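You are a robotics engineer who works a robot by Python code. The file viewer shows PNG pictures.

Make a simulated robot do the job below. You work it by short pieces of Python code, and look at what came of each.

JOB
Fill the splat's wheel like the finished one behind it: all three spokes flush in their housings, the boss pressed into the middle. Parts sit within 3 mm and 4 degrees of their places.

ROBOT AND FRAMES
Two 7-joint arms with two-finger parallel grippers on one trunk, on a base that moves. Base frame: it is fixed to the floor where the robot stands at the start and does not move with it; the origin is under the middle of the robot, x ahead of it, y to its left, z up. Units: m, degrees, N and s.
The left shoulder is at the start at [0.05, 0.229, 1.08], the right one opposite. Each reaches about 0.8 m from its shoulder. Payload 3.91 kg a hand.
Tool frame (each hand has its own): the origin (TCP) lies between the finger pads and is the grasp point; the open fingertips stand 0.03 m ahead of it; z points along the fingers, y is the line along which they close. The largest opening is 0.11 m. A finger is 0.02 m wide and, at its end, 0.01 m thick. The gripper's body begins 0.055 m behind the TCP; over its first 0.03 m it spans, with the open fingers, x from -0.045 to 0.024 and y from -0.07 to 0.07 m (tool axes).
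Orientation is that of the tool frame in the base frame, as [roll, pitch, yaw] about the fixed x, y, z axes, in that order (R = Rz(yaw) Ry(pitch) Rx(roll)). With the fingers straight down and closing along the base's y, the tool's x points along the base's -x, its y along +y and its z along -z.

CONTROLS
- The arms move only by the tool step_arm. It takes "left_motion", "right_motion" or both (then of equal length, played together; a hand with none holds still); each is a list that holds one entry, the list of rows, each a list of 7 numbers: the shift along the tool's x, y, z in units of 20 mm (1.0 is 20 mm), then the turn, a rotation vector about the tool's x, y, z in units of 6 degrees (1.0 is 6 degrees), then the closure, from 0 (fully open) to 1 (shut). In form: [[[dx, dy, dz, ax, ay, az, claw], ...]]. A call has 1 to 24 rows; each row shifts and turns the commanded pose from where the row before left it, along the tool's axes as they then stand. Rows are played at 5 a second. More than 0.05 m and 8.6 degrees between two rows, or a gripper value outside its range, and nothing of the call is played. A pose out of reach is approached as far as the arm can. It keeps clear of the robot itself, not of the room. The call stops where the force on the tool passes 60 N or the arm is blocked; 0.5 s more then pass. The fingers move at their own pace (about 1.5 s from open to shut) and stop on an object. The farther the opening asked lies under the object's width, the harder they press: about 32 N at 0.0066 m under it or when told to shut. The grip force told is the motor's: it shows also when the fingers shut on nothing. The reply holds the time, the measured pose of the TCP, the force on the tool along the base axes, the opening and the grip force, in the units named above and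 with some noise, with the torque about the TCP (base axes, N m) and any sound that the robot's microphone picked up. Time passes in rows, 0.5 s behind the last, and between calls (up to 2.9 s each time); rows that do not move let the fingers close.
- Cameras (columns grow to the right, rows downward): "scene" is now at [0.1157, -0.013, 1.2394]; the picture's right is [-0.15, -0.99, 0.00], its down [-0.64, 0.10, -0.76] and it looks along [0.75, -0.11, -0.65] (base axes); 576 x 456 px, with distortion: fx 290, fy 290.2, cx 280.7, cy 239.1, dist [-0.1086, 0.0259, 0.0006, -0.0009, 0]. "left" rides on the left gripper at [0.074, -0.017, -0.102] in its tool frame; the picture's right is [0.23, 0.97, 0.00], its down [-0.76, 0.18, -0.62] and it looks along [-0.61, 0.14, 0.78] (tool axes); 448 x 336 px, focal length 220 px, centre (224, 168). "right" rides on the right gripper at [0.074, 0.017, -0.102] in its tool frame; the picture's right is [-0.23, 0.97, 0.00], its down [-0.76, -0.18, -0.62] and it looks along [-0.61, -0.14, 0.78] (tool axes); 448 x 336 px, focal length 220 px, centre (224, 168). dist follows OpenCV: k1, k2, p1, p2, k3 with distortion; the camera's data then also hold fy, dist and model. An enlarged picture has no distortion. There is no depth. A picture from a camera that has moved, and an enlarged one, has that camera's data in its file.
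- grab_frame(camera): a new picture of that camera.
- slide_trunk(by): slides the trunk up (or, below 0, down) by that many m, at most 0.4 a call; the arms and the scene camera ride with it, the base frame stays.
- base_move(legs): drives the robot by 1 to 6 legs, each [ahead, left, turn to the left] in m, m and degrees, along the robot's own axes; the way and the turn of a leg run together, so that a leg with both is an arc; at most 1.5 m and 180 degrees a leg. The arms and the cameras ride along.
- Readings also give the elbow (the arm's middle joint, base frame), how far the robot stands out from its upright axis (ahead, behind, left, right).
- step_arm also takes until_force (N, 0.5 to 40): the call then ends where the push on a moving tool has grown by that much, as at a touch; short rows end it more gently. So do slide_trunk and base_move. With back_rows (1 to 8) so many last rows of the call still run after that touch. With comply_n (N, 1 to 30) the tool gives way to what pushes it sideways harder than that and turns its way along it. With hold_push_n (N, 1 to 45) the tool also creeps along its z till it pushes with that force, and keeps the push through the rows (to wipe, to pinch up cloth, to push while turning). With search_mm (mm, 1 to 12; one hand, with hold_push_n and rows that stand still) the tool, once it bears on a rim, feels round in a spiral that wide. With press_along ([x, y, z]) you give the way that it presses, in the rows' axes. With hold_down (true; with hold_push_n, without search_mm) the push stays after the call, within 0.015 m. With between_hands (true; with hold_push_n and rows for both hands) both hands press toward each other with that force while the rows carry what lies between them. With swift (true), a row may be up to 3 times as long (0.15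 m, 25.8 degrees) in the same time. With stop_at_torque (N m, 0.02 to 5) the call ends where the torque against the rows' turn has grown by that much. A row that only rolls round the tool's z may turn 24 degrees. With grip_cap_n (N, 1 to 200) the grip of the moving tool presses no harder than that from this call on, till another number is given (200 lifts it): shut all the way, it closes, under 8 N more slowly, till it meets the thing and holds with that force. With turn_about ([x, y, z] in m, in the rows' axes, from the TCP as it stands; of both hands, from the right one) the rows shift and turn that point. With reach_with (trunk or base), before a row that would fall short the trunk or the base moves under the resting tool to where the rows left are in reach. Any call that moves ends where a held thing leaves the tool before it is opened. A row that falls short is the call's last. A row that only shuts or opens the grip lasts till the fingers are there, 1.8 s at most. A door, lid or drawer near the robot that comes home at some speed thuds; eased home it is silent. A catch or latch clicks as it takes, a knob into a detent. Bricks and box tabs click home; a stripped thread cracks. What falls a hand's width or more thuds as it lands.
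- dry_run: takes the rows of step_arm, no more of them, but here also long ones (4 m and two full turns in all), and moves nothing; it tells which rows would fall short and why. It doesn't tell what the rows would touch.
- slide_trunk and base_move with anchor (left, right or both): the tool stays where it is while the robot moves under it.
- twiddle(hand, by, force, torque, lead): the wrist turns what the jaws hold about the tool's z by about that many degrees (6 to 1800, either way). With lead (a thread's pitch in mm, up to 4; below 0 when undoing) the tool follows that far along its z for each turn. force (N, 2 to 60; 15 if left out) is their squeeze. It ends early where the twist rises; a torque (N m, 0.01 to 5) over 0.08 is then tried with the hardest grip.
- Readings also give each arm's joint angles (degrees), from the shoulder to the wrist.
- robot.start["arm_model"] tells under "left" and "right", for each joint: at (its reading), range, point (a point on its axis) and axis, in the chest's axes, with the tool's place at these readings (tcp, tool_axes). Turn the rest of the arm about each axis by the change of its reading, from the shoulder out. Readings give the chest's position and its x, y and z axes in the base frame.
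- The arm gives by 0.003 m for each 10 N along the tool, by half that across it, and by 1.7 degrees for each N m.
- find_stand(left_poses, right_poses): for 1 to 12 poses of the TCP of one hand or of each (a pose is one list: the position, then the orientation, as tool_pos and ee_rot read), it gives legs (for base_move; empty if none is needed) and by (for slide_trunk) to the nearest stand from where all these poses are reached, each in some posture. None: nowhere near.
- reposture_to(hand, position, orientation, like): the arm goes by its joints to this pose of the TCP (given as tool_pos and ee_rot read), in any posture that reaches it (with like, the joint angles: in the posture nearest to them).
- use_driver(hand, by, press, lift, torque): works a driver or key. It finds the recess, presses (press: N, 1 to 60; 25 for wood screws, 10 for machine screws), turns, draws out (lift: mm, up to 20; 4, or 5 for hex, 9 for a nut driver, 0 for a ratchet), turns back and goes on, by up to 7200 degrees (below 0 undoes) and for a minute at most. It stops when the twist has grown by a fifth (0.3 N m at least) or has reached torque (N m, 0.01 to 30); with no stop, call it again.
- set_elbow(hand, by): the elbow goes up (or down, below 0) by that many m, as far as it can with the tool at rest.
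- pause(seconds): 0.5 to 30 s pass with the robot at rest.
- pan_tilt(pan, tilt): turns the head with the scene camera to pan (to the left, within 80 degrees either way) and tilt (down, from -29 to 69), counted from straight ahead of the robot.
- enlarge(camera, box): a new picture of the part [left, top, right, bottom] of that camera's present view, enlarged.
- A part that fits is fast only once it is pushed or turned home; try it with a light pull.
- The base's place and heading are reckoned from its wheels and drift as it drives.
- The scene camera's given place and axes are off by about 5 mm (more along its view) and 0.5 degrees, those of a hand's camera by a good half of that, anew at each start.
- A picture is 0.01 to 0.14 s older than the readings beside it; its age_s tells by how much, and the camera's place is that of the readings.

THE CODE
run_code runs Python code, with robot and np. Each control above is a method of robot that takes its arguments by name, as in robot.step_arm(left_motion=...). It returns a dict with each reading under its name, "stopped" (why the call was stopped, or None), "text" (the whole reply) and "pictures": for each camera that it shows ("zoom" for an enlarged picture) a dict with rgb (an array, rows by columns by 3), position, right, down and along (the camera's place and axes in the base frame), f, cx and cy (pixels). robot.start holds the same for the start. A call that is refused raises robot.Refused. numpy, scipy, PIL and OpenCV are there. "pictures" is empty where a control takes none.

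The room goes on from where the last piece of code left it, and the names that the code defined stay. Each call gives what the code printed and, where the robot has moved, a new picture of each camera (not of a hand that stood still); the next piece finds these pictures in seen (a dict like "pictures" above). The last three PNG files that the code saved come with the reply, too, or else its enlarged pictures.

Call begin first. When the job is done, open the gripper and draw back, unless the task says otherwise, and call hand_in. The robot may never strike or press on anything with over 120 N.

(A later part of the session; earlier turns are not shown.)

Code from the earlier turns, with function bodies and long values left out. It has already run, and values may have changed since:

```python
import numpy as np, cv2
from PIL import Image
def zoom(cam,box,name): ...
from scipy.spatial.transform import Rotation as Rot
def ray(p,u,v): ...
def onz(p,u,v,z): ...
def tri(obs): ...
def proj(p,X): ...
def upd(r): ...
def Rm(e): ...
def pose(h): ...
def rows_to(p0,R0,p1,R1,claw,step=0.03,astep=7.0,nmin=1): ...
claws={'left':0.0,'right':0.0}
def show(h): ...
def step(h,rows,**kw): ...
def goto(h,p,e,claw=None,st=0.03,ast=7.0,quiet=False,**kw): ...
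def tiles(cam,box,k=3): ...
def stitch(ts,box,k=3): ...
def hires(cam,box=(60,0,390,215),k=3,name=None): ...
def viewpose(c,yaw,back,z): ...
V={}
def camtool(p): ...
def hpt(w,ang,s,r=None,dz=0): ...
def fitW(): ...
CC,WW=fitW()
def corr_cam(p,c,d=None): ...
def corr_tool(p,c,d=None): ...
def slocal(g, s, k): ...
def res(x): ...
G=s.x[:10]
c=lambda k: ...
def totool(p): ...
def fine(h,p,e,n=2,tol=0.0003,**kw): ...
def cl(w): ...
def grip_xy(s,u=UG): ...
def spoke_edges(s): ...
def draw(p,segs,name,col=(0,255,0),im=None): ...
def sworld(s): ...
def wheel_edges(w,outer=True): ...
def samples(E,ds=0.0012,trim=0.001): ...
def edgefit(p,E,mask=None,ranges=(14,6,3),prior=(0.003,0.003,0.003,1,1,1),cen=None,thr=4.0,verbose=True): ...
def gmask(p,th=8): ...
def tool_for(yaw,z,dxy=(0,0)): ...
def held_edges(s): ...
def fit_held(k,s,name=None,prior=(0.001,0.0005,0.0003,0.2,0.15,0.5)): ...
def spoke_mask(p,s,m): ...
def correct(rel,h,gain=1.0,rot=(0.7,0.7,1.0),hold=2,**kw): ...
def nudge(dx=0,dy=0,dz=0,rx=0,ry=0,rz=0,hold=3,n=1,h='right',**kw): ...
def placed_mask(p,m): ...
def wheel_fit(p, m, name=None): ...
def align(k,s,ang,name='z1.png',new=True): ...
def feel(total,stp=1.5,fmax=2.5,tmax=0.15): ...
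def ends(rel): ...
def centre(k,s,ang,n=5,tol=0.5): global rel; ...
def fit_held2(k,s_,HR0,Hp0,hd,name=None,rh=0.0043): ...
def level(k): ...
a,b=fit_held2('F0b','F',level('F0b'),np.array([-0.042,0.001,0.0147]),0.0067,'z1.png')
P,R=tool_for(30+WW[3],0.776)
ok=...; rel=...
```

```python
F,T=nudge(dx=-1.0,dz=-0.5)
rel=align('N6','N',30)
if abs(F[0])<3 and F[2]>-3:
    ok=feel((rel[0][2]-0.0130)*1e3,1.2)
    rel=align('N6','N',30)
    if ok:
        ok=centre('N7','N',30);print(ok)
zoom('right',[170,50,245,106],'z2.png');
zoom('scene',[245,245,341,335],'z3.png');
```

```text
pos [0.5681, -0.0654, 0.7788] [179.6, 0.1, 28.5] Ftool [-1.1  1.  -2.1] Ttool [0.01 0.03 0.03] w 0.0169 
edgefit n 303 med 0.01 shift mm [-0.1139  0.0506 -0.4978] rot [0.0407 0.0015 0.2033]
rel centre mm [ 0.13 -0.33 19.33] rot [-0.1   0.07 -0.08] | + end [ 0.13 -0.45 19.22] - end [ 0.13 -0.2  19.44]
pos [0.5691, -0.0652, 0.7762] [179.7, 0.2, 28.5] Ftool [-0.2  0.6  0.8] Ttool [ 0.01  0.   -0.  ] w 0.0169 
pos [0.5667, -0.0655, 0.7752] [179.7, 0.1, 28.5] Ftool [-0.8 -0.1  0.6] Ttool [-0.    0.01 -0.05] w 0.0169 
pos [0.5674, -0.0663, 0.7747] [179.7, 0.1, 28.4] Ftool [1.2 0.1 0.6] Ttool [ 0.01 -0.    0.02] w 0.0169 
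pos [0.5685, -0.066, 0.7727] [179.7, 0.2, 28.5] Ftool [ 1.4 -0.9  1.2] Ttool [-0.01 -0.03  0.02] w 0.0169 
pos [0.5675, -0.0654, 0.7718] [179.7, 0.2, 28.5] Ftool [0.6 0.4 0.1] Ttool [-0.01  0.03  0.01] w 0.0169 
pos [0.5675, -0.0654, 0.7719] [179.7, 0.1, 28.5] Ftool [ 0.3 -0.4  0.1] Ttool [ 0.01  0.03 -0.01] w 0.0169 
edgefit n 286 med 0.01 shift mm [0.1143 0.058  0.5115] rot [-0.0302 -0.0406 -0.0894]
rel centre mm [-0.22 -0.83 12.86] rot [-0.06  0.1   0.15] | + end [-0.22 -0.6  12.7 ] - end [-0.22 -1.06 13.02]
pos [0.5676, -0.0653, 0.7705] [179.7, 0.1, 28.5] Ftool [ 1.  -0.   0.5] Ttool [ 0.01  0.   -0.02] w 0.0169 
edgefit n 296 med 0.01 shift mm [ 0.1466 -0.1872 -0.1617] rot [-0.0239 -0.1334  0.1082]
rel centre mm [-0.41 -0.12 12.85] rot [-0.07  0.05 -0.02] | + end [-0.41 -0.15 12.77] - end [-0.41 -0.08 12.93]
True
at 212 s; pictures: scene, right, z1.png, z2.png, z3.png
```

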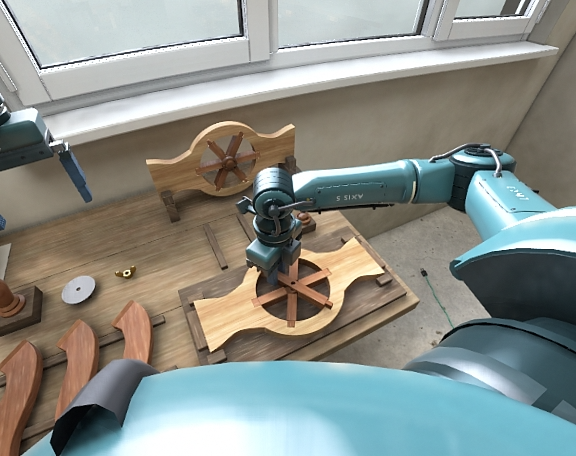

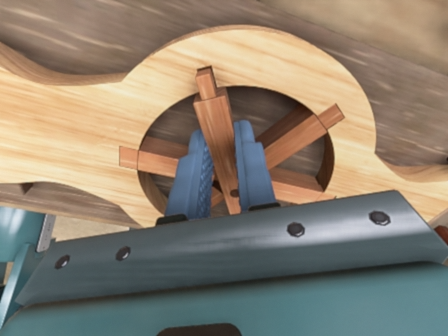

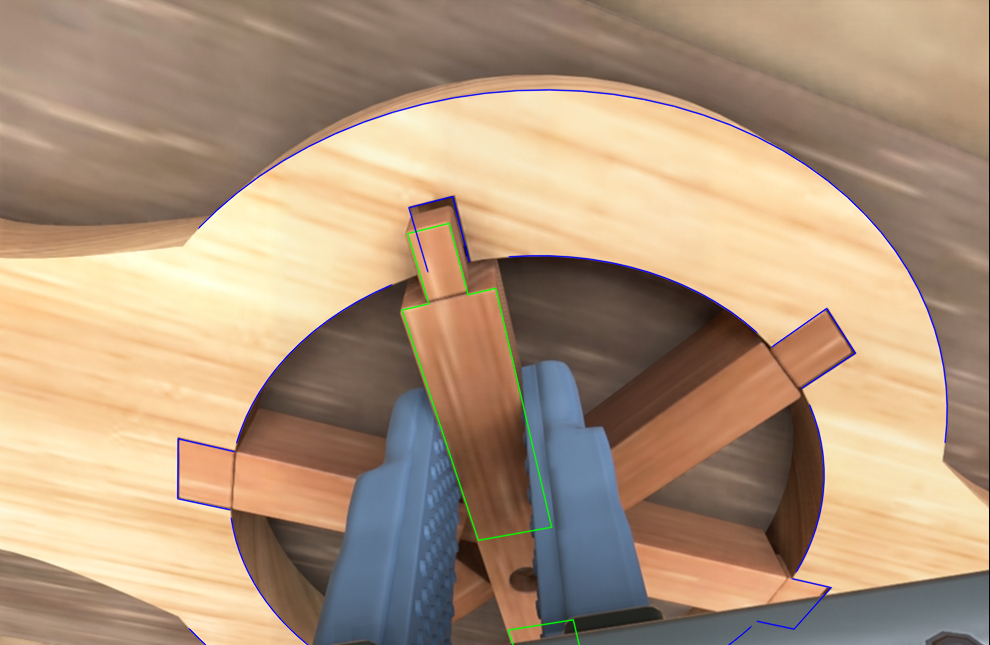

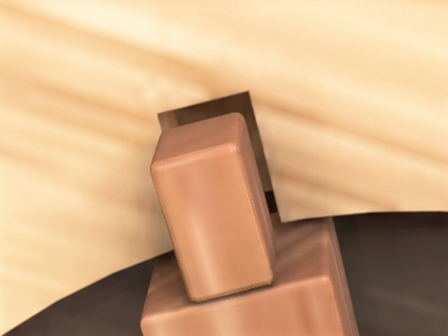

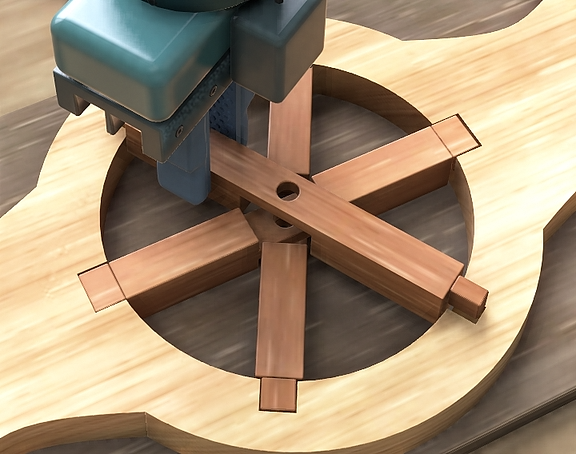

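```python
ok=feel(9.6,1.2,fmax=3.5,tmax=0.2)
if ok: feel(7.2,1.2,fmax=5,tmax=0.3)
rel=align('N9','N',30)
zoom('right',[170,50,245,106],'z2.png');
zoom('scene',[245,245,341,335],'z3.png');
```

```text
pos [0.5673, -0.0636, 0.7706] [179.7, 0.2, 28.5] Ftool [-0.7  0.5  0.8] Ttool [ 0.03 -0.01  0.02] w 0.0169 
pos [0.5664, -0.0658, 0.7683] [179.7, 0.1, 28.5] Ftool [ 0.  -0.   0.8] Ttool [-0.    0.02 -0.03] w 0.0169 
pos [0.5664, -0.065, 0.766] [179.6, 0.1, 28.5] Ftool [ 0.5  0.6 -0.2] Ttool [0.01 0.02 0.02] w 0.0169 
pos [0.5666, -0.0654, 0.7666] [179.7, 0.1, 28.5] Ftool [0.5 0.1 0.4] Ttool [-0.04  0.    0.  ] w 0.0169 
pos [0.5676, -0.0654, 0.7654] [179.8, 0.1, 28.3] Ftool [ 0.9  2.7 -1. ] Ttool [-0.02  0.02  0.09] w 0.0169 
pos [0.5663, -0.0646, 0.7649] [179.9, 0.1, 28.4] Ftool [-0.7  0.7  0. ] Ttool [-0.04  0.03  0.01] w 0.0169 
pos [0.5669, -0.0655, 0.7619] [179.9, 0.1, 28.4] Ftool [-0.6 -0.8 -0.3] Ttool [-0.02 -0.01  0.03] w 0.0169 
pos [0.5672, -0.0651, 0.7616] [179.8, 0.1, 28.5] Ftool [ 0.6 -0.5  1.1] Ttool [-0.   -0.01  0.02] w 0.0169 
pos [0.5672, -0.0651, 0.7616] [179.8, 0.1, 28.5] Ftool [ 0.5 -0.1  0.4] Ttool [ 0.02 -0.04 -0.01] w 0.0169 
pos [0.5681, -0.0653, 0.7596] [179.8, 0.1, 28.5] Ftool [-0.2  0.6  0.3] Ttool [-0.01  0.   -0.01] w 0.0169 
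pos [0.5663, -0.0648, 0.7589] [179.7, 0.2, 28.4] Ftool [ 0.6  3.4 -2.4] Ttool [-0.   -0.04  0.05] w 0.0169 
pos [0.5664, -0.0648, 0.7589] [179.8, 0.2, 28.4] Ftool [-0.6  0.9 -1.9] Ttool [ 0.02 -0.01  0.04] w 0.0169 
pos [0.5664, -0.0648, 0.7589] [179.8, 0.2, 28.4] Ftool [-0.6  0.5 -8.4] Ttool [-0.01 -0.09  0.05] w 0.0169 
contact after 6.0
edgefit n 267 med 0.03 shift mm [-0.0994  0.0649 -0.4784] rot [-0.1486 -0.1332  0.1675]
rel centre mm [-0.33  0.06  0.35] rot [-0.05  0.1  -0.13] | + end [-0.33 -0.14  0.2 ] - end [-0.33  0.25  0.5 ]
at 224 s; pictures: scene, right, z1.png, z2.png, z3.png
```

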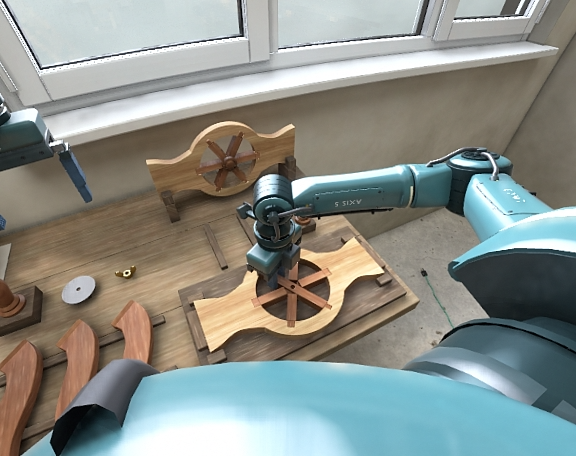

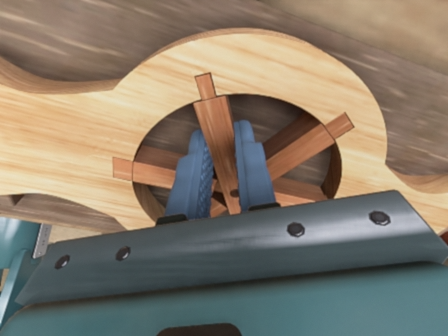

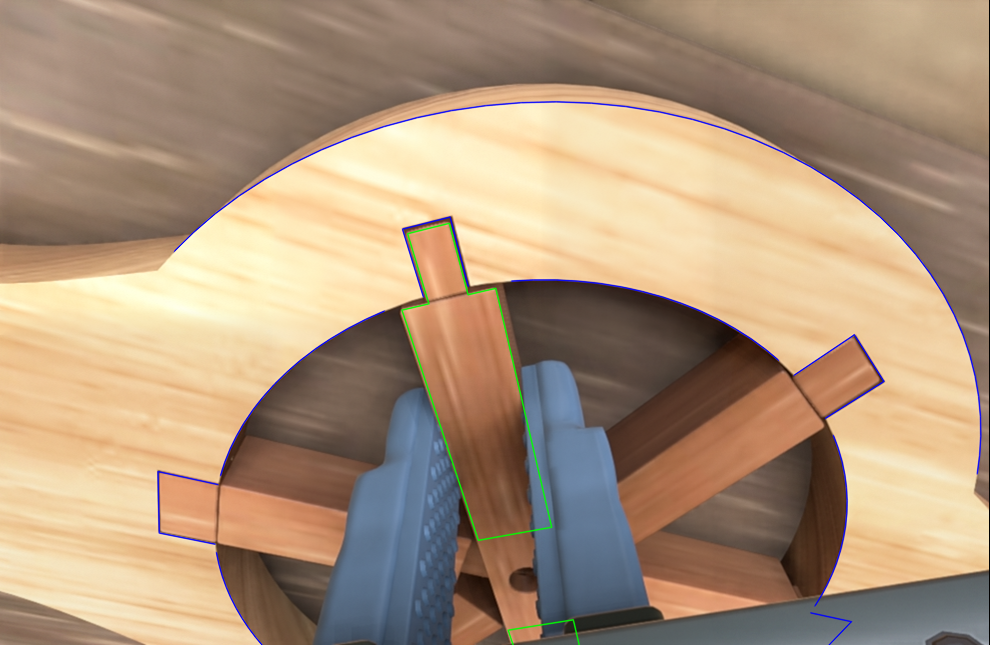

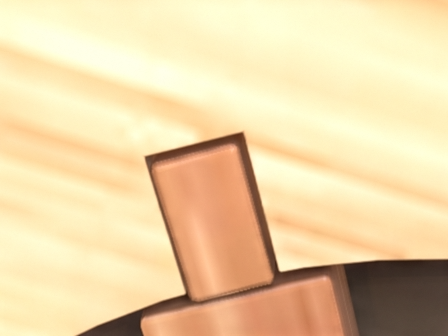

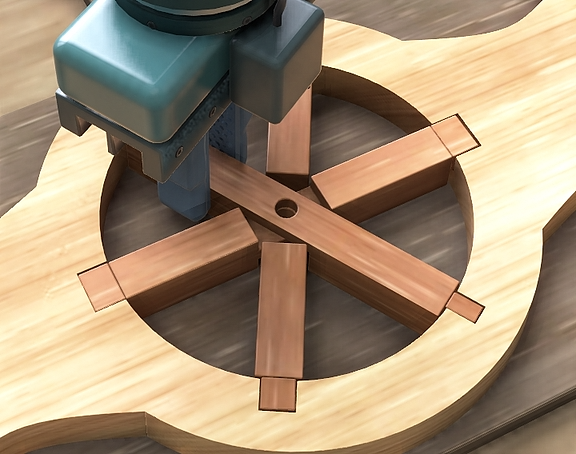

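```python
nudge(dz=-1.5)
step('right',[[0,0,0,0,0,0,cl(0.026)]]*4);show('right')
step('right',[[0,0,-0.2,0,0,0,cl(0.026)]]*5+[[0,0,-1,0,0,0,cl(0.026)]]*2);show('right')
placed=[-30,90,30]
goto('right',viewpose(WW,88,0.015,0.83),[180,0,88],claw=0.0);upd(robot.pause(seconds=0.7))
V['w2']=hires('right',name='z1.png')
B0=np.array([0.692,-0.203])
goto('right',viewpose(B0,88,0.0,0.81),[180,0,88]);upd(robot.pause(seconds=0.7))
V['B1']=hires('right',name='z2.png')
goto('right',viewpose(B0,0,0.0,0.81),[180,0,0]);upd(robot.pause(seconds=0.7))
V['B2']=hires('right',name='z3.png')
```

```text
pos [0.5664, -0.0648, 0.7589] [179.7, 0.2, 28.4] Ftool [ 0.5  2.  -4.5] Ttool [-0.03 -0.06 -0.02] w 0.0169 
right t 226.8 pos [0.5664, -0.0648, 0.759] rot [179.8, 0.1, 28.4] F [0.2, -1.1, 0.1] T [-0.01, -0.03, 0.0] w 0.0258 g 0.1 stop None
right t 228.7 pos [0.5637, -0.0663, 0.8158] rot [179.8, 0.1, 28.4] F [0.2, 0.2, 0.3] T [-0.03, 0.03, 0.01] w 0.0258 g 0.0 stop None
right t 231.0 pos [0.5368, -0.0702, 0.8315] rot [-180.0, -0.2, 87.9] F [-1.0, -0.3, -0.4] T [-0.03, 0.02, -0.04] w 0.1097 g 0.0 stop None
right t 234.0 pos [0.6903, -0.2029, 0.807] rot [-179.9, -0.3, 88.0] F [-0.7, -0.3, 0.3] T [0.01, -0.02, 0.01] w 0.1097 g 0.1 stop None
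right t 238.1 pos [0.6919, -0.2034, 0.8124] rot [-179.9, 0.1, 0.0] F [-1.0, 0.0, 0.9] T [0.0, 0.03, 0.0] w 0.1097 g 0.0 stop None
at 239 s; pictures: scene, right, z1.png, z2.png, z3.png
```

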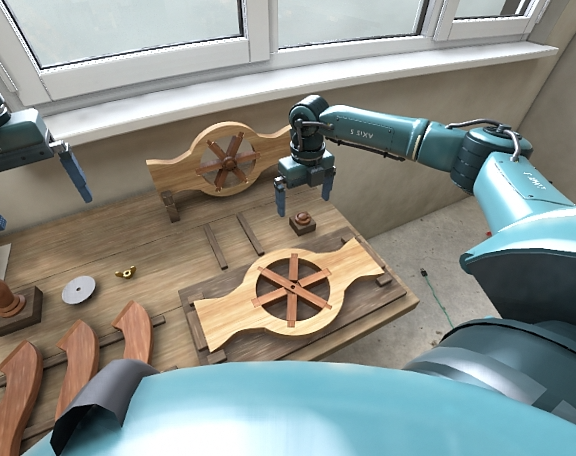

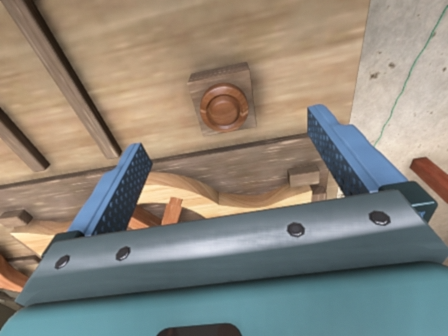

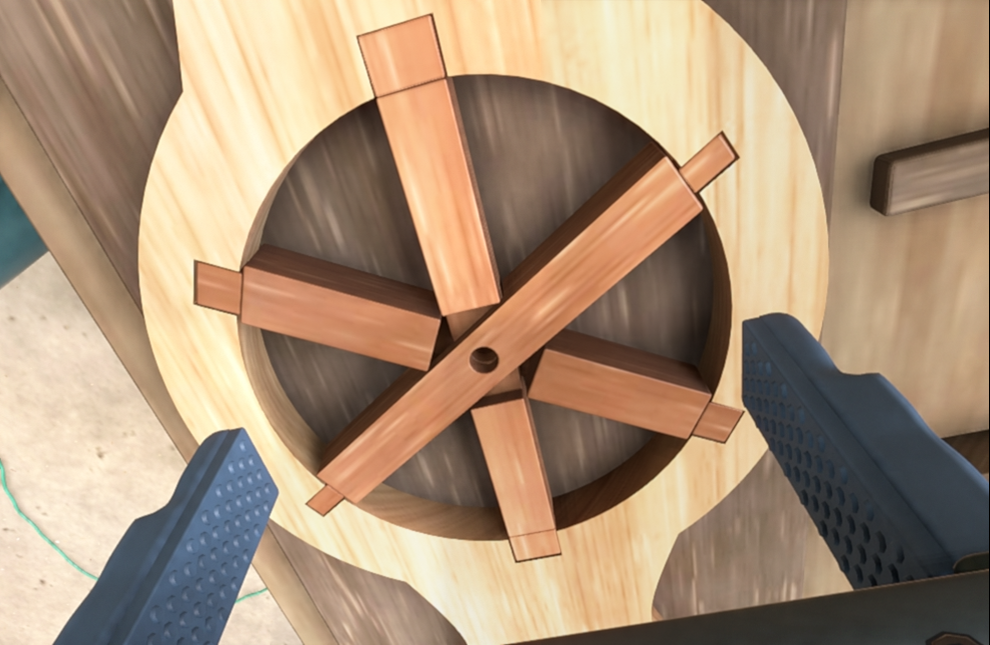

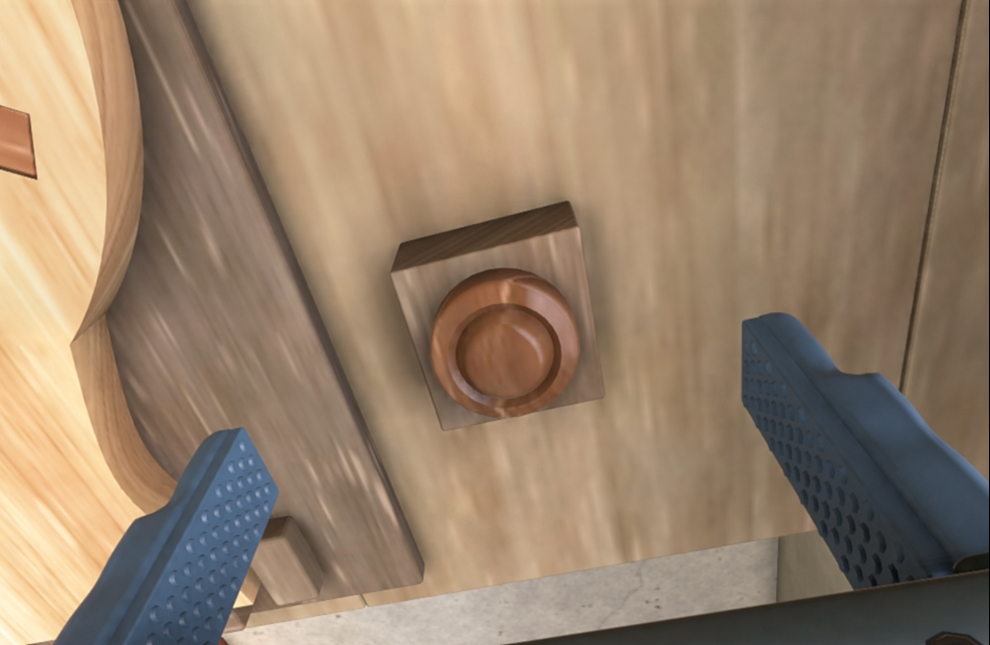

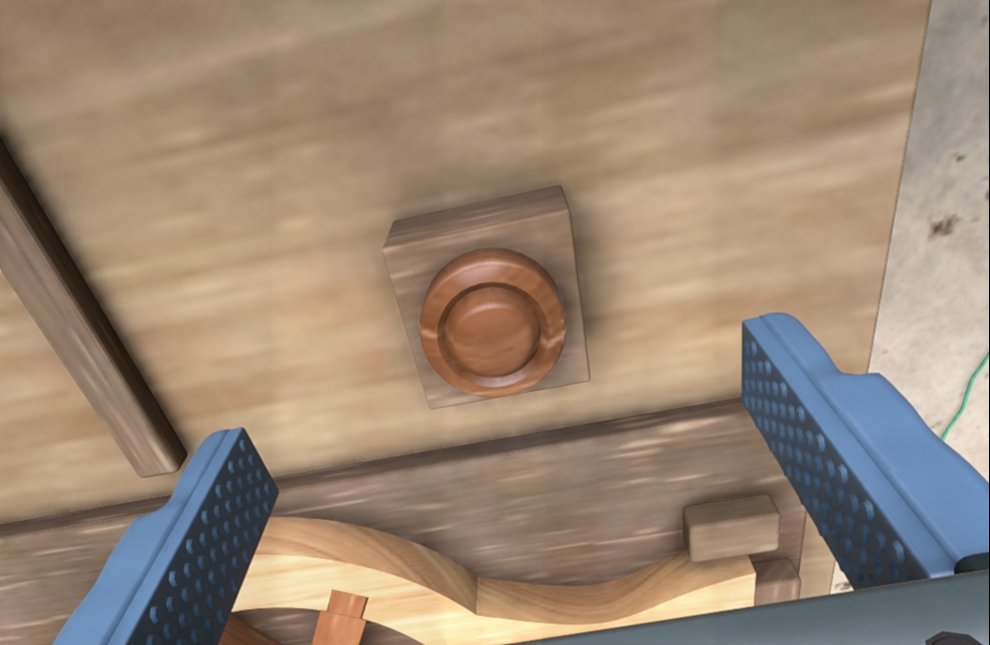

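```python
b1,b2=c('B1'),c('B2')
# B1 (yaw 88): top=+y,right=+x ; B2 (yaw 0): top=+x,right=-y
cs=[tri([(b1,391,273),(b2,430,408)]),tri([(b1,579,227),(b2,384,248)]),tri([(b1,604,398),(b2,569,210)]),tri([(b1,443,430),(b2,590,380)])]
for a in cs: print(a)
BC=np.mean([a[0] for a in cs],0);print(BC)
print('bottom corner',tri([(b1,570,201),(b2,395,221)]))
print('ring groove centre',tri([(b1,508,353),(b2,490,329)]))
zs=zoom('scene',[255,185,351,261],'z1.png')
zs2=zoom('scene',[278,203,326,241],'z2.png')
print(proj(zs2,BC))
zoom('scene',[205,142,253,180],'z3.png');
```

```text
(array([ 0.6704, -0.1792,  0.7386]), [0.0009, 0.0009])
(array([ 0.7189, -0.1811,  0.7379]), [0.0009, 0.0009])
(array([ 0.7172, -0.2297,  0.7387]), [0.0008, 0.0008])
(array([ 0.6684, -0.2282,  0.7381]), [0.001, 0.001])
[ 0.6937 -0.2046  0.7383]
bottom corner (array([ 0.7189, -0.1812,  0.7138]), [0.0011, 0.0011])
ring groove centre (array([ 0.6949, -0.2041,  0.748 ]), [0.0006, 0.0006])
[[297.4082 179.8731]]
at 239 s; pictures: z1.png, z2.png, z3.png
```

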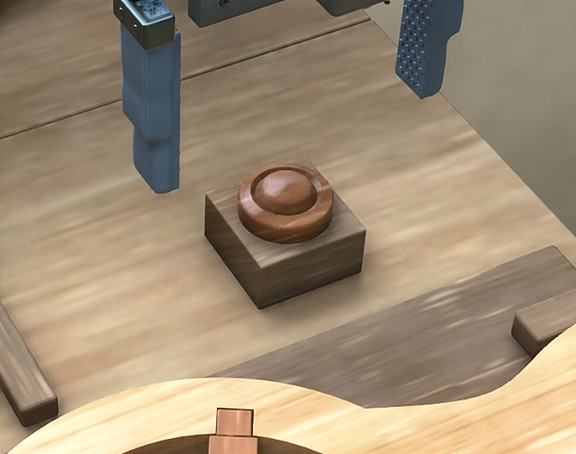

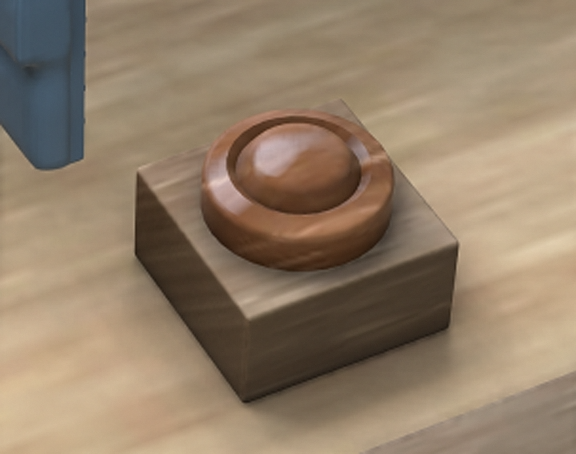

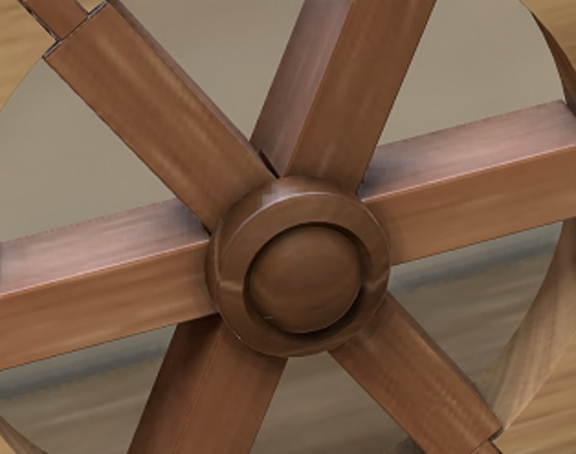

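```python
BX=np.array([0.6940,-0.2044])
goto('right',[*BX,0.80],[180,0,-32],claw=cl(0.062),st=0.01)
goto('right',[*BX,0.772],[180,0,-32],st=0.005,until_force=5)
upd(robot.pause(seconds=0.5))
V['B3']=hires('right');show('right')
def circ(cn,r,a0=0,a1=360,da=6):
    A=np.radians(np.arange(a0,a1+1e-6,da));P=np.array(cn)+np.c_[r*np.cos(A),r*np.sin(A),0*A];return [(P[i],P[i+1]) for i in range(len(P)-1)]
def square(cn,h,yaw):
    P=Rot.from_euler('z',yaw,degrees=True).apply(np.array([[h,h,0],[-h,h,0],[-h,-h,0],[h,-h,0],[h,h,0]]))+cn;return [(P[i],P[i+1]) for i in range(4)]
draw(c('B3'),circ([*BX,0.738],0.02)+circ([*BX,0.749],0.014)+square(np.r_[BX,0.738],0.0245,-2),'z1.png');
zoom('right',[165,85,285,175],'z2.png');
```

```text
right t 240.7 pos [0.6952, -0.2035, 0.799] rot [179.6, -0.1, -31.9] F [0.1, 0.6, 0.2] T [0.02, -0.01, -0.01] w 0.0613 g 0.0 stop None
right t 242.2 pos [0.6928, -0.2035, 0.774] rot [-179.8, -0.1, -31.8] F [-0.1, 0.9, 0.0] T [0.01, -0.01, -0.01] w 0.0613 g 0.1 stop None
right t 243.2 pos [0.6927, -0.2036, 0.7741] rot [-179.8, -0.1, -31.8] F [0.5, -0.5, 0.6] T [-0.02, 0.0, -0.01] w 0.0613 g 0.1 stop None
at 243 s; pictures: scene, right, z1.png, z2.png
```

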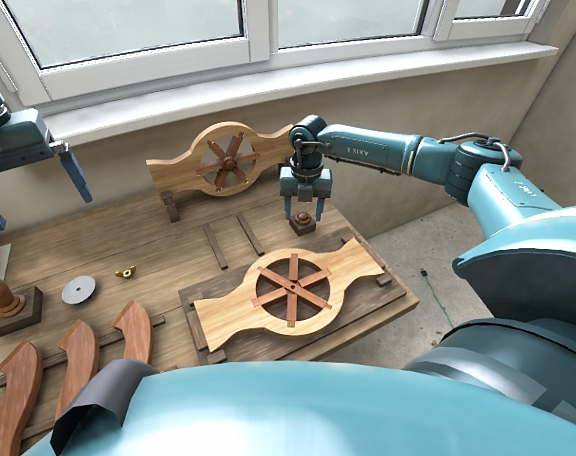

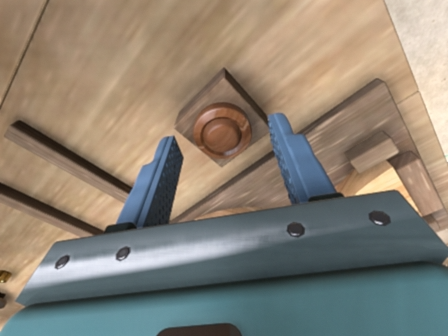

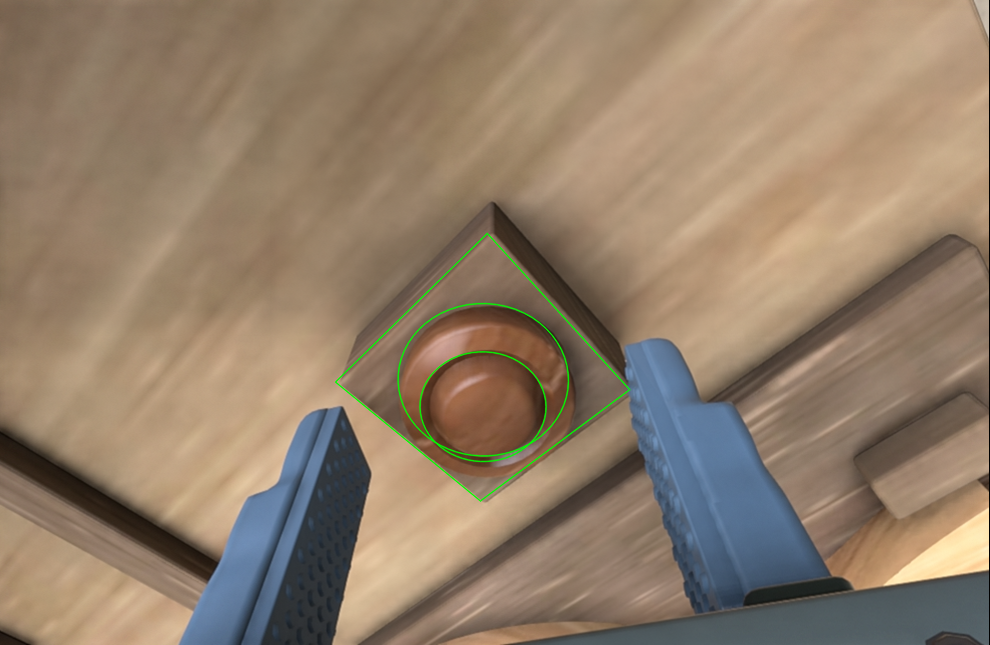

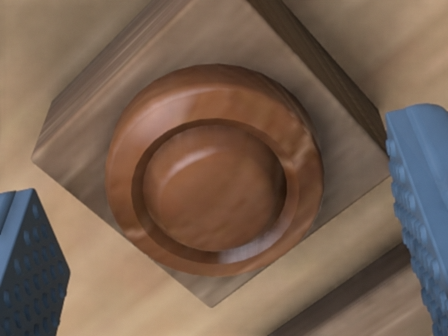

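```python
p=c('B3');x,E=edgefit(p,square(np.r_[BX,0.738],0.0247,-2),gmask(p,4),ranges=(7,4,3),prior=(0.002,0.002,0.002,0.1,0.1,0.5),thr=1.5)
bt=p['tR2'].inv().apply(np.r_[BX,0.738]+x[:3]-p['tp2']);print('block centre in tool',bt*1e3)
claws['right']=cl(0.048)
nudge(dx=bt[0]*1e3,dy=bt[1]*1e3+0.4,hold=4)
feel(12,1.2,fmax=2.0,tmax=0.3)
V['B4']=hires('right',name='z1.png');show('right')
zoom('scene',[278,200,326,238],'z2.png');
```

```text
edgefit n 153 med 0.22 shift mm [-0.7278 -0.9034  0.8445] rot [-0.0282  0.0353  0.0409]
block centre in tool [ 1.3224 -0.142  36.2785]
pos [0.6934, -0.2041, 0.7735] [-179.8, -0.1, -31.8] Ftool [-0.3 -0.8 -0.2] Ttool [ 0.01 -0.03  0.01] w 0.0484 
pos [0.6936, -0.2047, 0.7735] [-179.8, -0.1, -31.8] Ftool [ 0.9  0.6 -0. ] Ttool [ 0.    0.02 -0.04] w 0.0484 
pos [0.6936, -0.2048, 0.7719] [-179.9, -0.1, -31.8] Ftool [ 0.4 -0.3  0.2] Ttool [-0.02  0.    0.02] w 0.0484 
pos [0.6941, -0.2057, 0.7703] [-179.9, -0.1, -31.8] Ftool [-0.4 -0.6  0.7] Ttool [0.01 0.   0.01] w 0.0484 
pos [0.6945, -0.2061, 0.77] [-179.8, -0.1, -31.8] Ftool [0.1 0.7 0.1] Ttool [ 0.01  0.01 -0.01] w 0.0484 
pos [0.6947, -0.2041, 0.768] [-179.9, -0.1, -31.8] Ftool [-0.6  0.3  0.9] Ttool [-0.    0.04  0.04] w 0.0484 
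pos [0.6951, -0.2054, 0.7661] [-179.9, -0.1, -31.8] Ftool [ 0.   0.8 -1.5] Ttool [-0.02 -0.03  0.02] w 0.0485 
pos [0.6951, -0.2054, 0.766] [180.0, -0.2, -31.8] Ftool [ 0.6 -0.6 -2.2] Ttool [-0.09 -0.01 -0.05] w 0.0482 
contact after 8.4
right t 251.1 pos [0.6951, -0.2054, 0.766] rot [180.0, -0.2, -31.8] F [-0.4, 0.2, 1.6] T [-0.02, 0.03, -0.01] w 0.0486 g 0.0 stop None
at 251 s; pictures: scene, right, z1.png, z2.png
```

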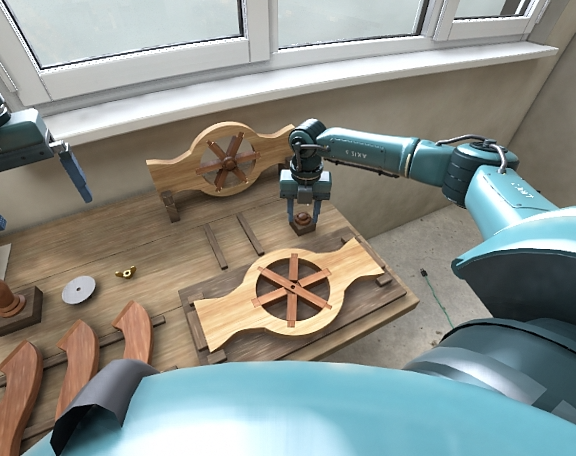

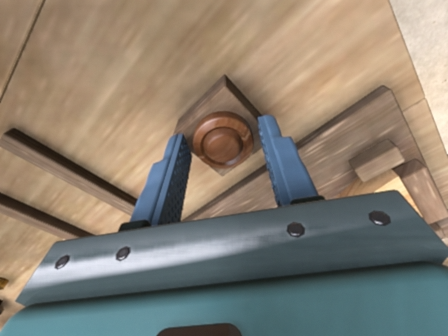

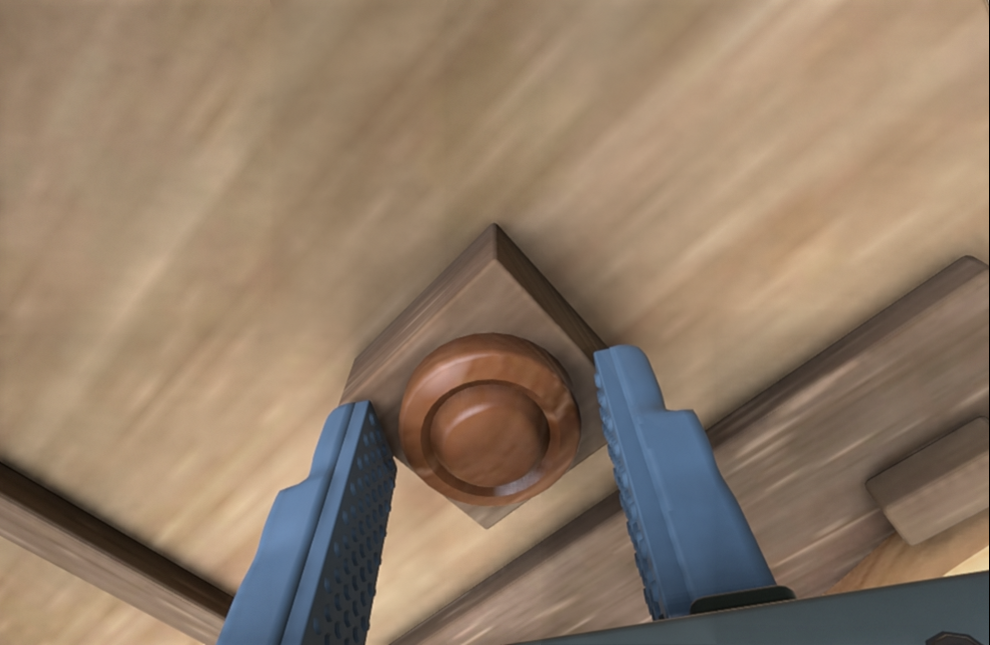

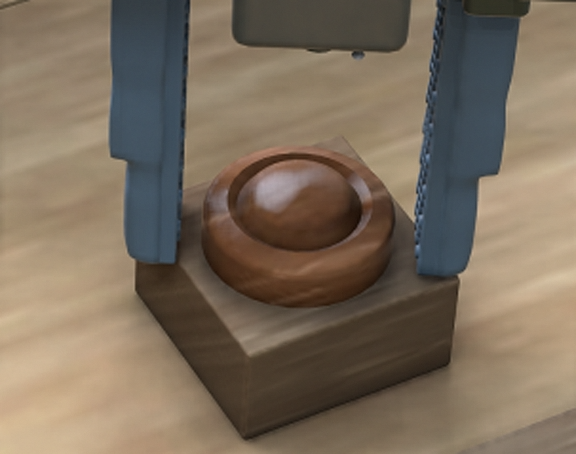

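```python
nudge(dz=-1.9,hold=3)
V['B5']=hires('right');show('right')
step('right',[[0,0,0,0,0,0,cl(0.044)]]*3);show('right')
step('right',[[0,0,0,0,0,0,1.0]]*5);show('right')
V['B6']=hires('right',name='z1.png');show('right')
zoom('scene',[278,200,326,238],'z2.png');
zoom('right',[185,105,260,175],'z3.png');
```

```text
pos [0.6944, -0.2042, 0.7667] [-179.9, -0.2, -31.8] Ftool [-0.2  0.4  0.1] Ttool [ 0.02 -0.01  0.01] w 0.0486 
right t 252.5 pos [0.6944, -0.2042, 0.7667] rot [-179.9, -0.2, -31.8] F [0.3, 0.2, 0.8] T [0.0, 0.0, 0.0] w 0.0485 g 0.0 stop None
right t 253.5 pos [0.6944, -0.2043, 0.7667] rot [-179.9, -0.2, -31.8] F [-0.5, -0.5, -0.7] T [0.0, 0.0, 0.01] w 0.0435 g 0.1 stop None
right t 254.9 pos [0.6942, -0.2045, 0.7667] rot [-179.9, -0.2, -31.8] F [-0.5, -0.4, 0.9] T [-0.01, 0.02, 0.03] w 0.0384 g 32.0 stop None
right t 255.4 pos [0.6942, -0.2045, 0.7667] rot [-179.9, -0.2, -31.8] F [-0.1, 0.3, -1.0] T [0.01, -0.05, -0.02] w 0.0384 g 32.2 stop None
at 255 s; pictures: scene, right, z1.png, z2.png, z3.png
```

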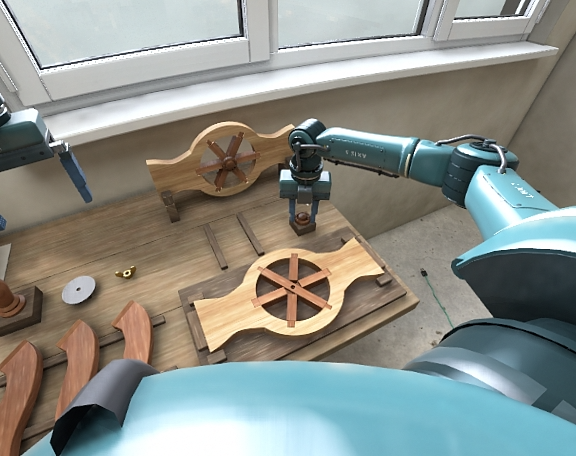

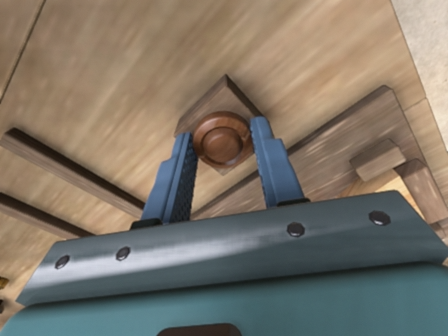

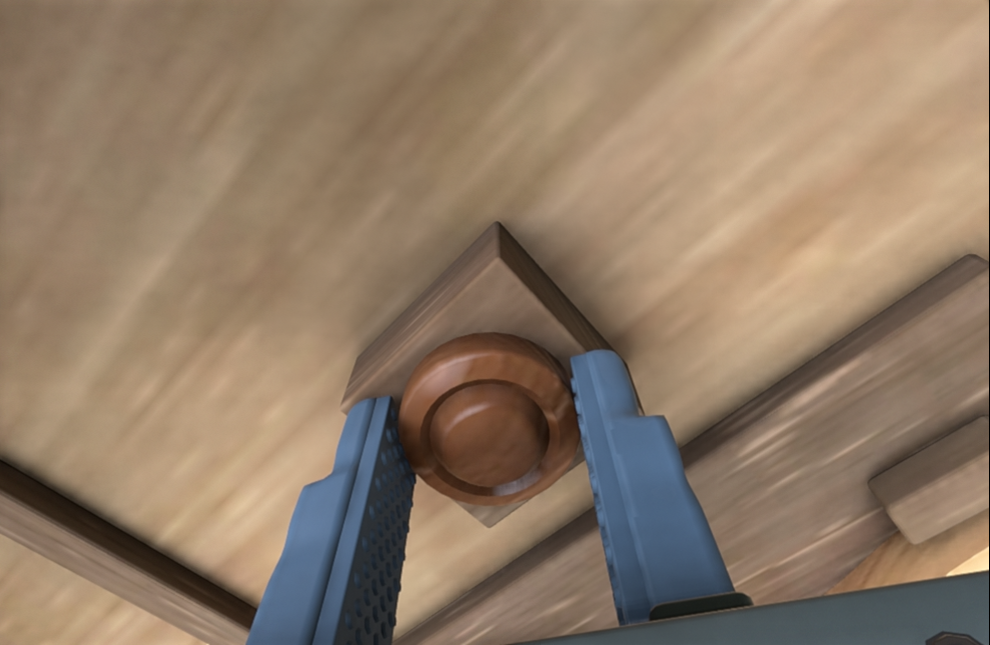

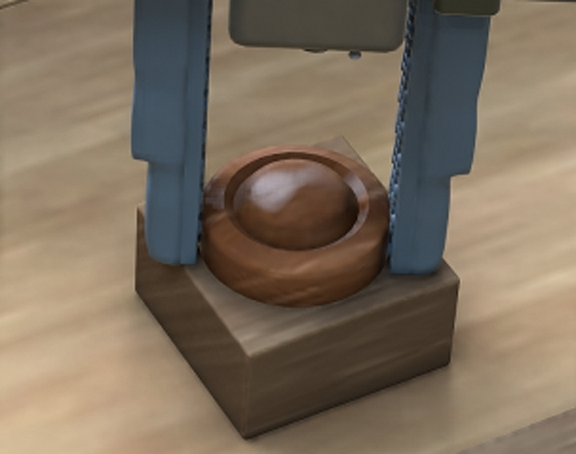

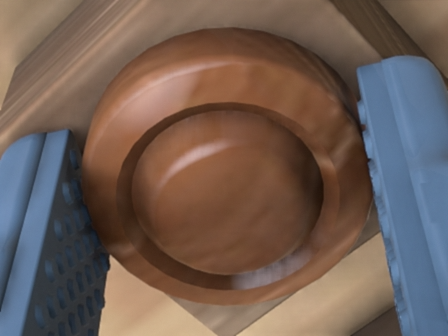

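```python
for i in range(4):
    F,T=nudge(dz=-2,n=2,hold=2)
    if abs(F).max()>6: break
else:
    for i in range(4):
        F,T=nudge(dz=-6,n=4,hold=2)
        if abs(F).max()>6: break
V['B7']=hires('right',name='z1.png');show('right')
zoom('scene',[278,188,326,226],'z2.png');
zoom('right',[185,105,260,175],'z3.png');
```

```text
pos [0.6936, -0.2051, 0.7684] [-179.9, -0.2, -31.8] Ftool [-0.3  0.8 -0. ] Ttool [-0.02  0.01 -0.  ] w 0.0384 
pos [0.6939, -0.2045, 0.7717] [-179.9, -0.2, -31.8] Ftool [ 0.8 -0.5  0.5] Ttool [-0.01 -0.   -0.03] w 0.0384 
pos [0.6937, -0.2048, 0.7697] [-179.9, -0.2, -31.8] Ftool [-0.2 -0.2  1.1] Ttool [-0.02  0.04  0.01] w 0.0384 
pos [0.6941, -0.2056, 0.7734] [-179.9, -0.2, -31.8] Ftool [-0.5  0.1 -0.8] Ttool [-0.01 -0.   -0.  ] w 0.0384 
pos [0.6932, -0.2052, 0.7812] [-179.9, -0.3, -31.8] Ftool [1.5 0.9 0.5] Ttool [ 0.    0.02 -0.01] w 0.0384 
pos [0.6935, -0.2045, 0.7865] [-179.9, -0.2, -31.8] Ftool [ 0.2 -0.   0.3] Ttool [-0.01 -0.04  0.  ] w 0.0384 
pos [0.6935, -0.205, 0.7928] [-179.9, -0.2, -31.8] Ftool [0.4 0.1 1. ] Ttool [-0.03  0.01 -0.02] w 0.0384 
pos [0.6948, -0.2053, 0.7979] [-179.9, -0.2, -31.8] Ftool [-0.4 -0.2  0.9] Ttool [-0.02 -0.03  0.01] w 0.0384 
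right t 264.7 pos [0.6948, -0.2054, 0.7978] rot [-179.9, -0.2, -31.8] F [0.7, 0.1, 0.4] T [-0.02, 0.01, 0.0] w 0.0384 g 32.0 stop None
at 265 s; pictures: scene, right, z1.png, z2.png, z3.png
```

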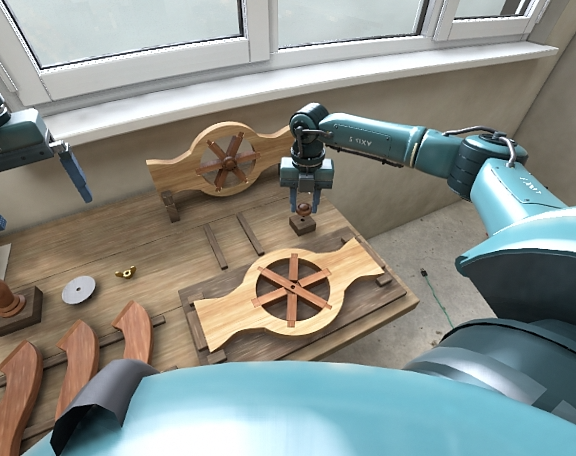

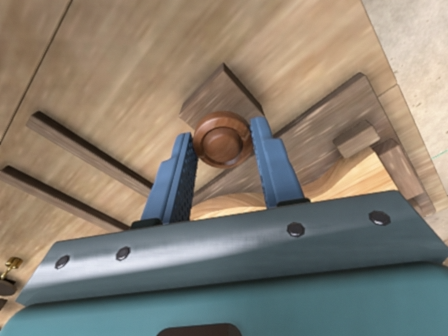

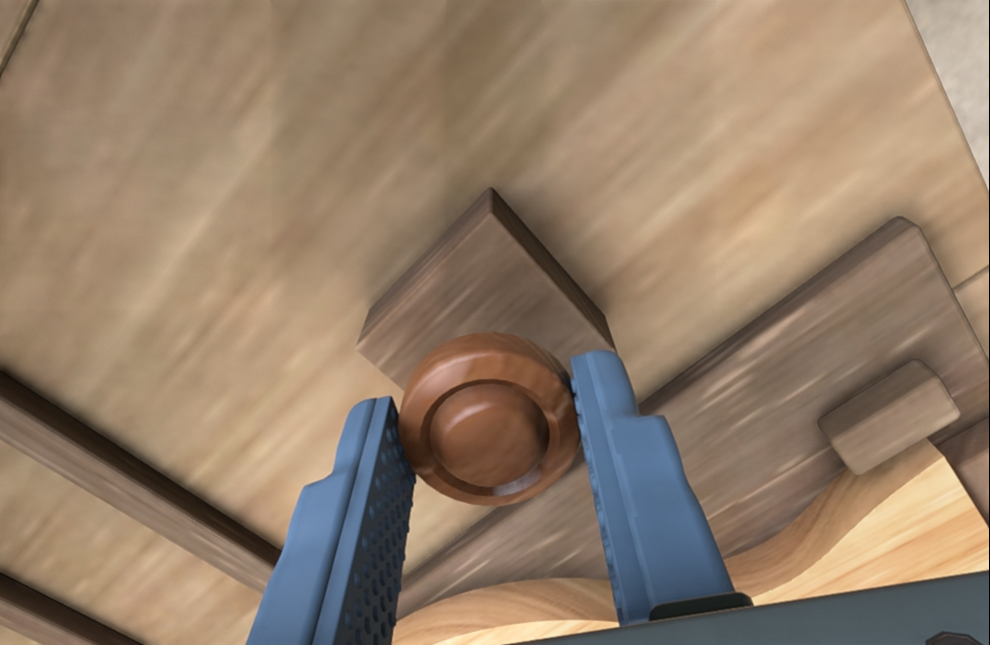

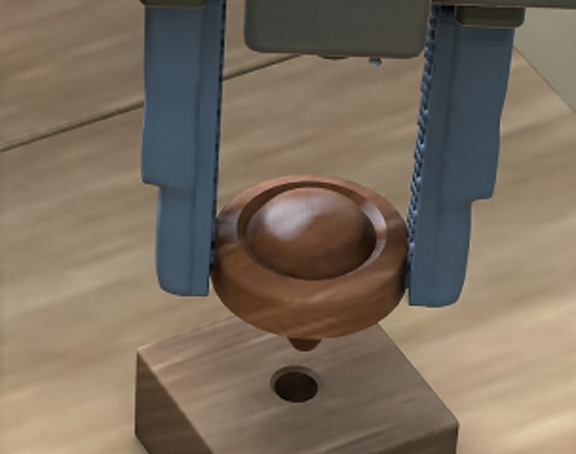

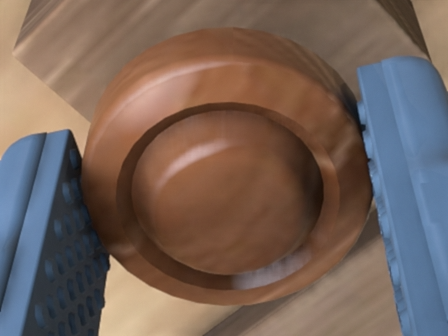

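```python
p=totool(c('B7'));m=gmask(p,3)
E=circ([0,0,0.028],0.0198,-55,55,4)
x,E2=edgefit(p,E,m,ranges=(7,4,3),prior=(0.002,0.002,0.0002,0.01,0.01,0.01),cen=[0,0,0.028],thr=1.5);im=draw(p,E2,None)
x2,E3=edgefit(p,circ([0,0,0.018],0.014,0,360,6),m,ranges=(7,4,3),prior=(0.002,0.002,0.002,0.01,0.01,0.01),cen=[0,0,0.018],thr=1.5);im=draw(p,E3,None,(0,0,255),im)
Image.fromarray(cv2.resize(im[300:540,370:620],None,fx=3,fy=3,interpolation=cv2.INTER_CUBIC)).save('z3.png')
p=c('B6');xb,E=edgefit(p,square(np.r_[BX,0.738],0.0247,-2),gmask(p,4),ranges=(7,4,3),prior=(0.002,0.002,0.001,0.1,0.1,0.5),thr=1.5)
print('block centre in tool',p['tR2'].inv().apply(np.r_[BX,0.738]+xb[:3]-p['tp2'])*1e3,'level',(p['tR2'].inv()).apply([0,0,-1]))
BP=np.array([x[0],x[1],0.0283]);BAX=(p['tR2'].inv()).apply([0,0,-1])
goto('right',[*BX,0.83],[180,0,-32],st=0.015)
goto('right',[*WW[:2],0.83],[180,0,-32],st=0.02)
goto('right',[*WW[:2],0.802],[180,0,-32],st=0.005,until_force=5);upd(robot.pause(seconds=0.5))
V['B8']=hires('right',name='z1.png');show('right')
zoom('scene',[268,258,316,300],'z2.png');
```

```text
edgefit n 27 med 0.05 shift mm [-1.0594 -0.4148 -0.0013] rot [-0. -0. -0.]
edgefit n 56 med 0.68 shift mm [-2.5541 -1.463   3.7812] rot [-0. -0. -0.]
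edgefit n 107 med 0.24 shift mm [-0.2796 -0.8505 -0.3553] rot [-0.0076 -0.0054  0.0629]
block centre in tool [-0.7624  0.4211 27.8824] level [-0.0043  0.001   1.    ]
right t 265.7 pos [0.6935, -0.2052, 0.8292] rot [-179.8, 0.4, -32.3] F [0.2, 0.4, -0.5] T [-0.01, -0.01, 0.0] w 0.0384 g 32.3 stop None
right t 268.3 pos [0.5325, -0.0825, 0.8313] rot [179.7, -0.2, -31.9] F [-0.8, 0.3, -1.2] T [0.05, -0.02, -0.01] w 0.0384 g 31.7 stop None
right t 269.9 pos [0.532, -0.089, 0.8008] rot [-179.9, 0.1, -32.0] F [-0.3, 0.6, -0.2] T [-0.01, 0.01, 0.0] w 0.0384 g 31.7 stop None
right t 270.9 pos [0.5321, -0.0891, 0.8012] rot [-179.9, 0.0, -32.0] F [-0.4, 0.1, -0.2] T [0.0, -0.02, 0.0] w 0.0384 g 31.9 stop None
at 271 s; pictures: scene, right, z3.png, z1.png, z2.png
```

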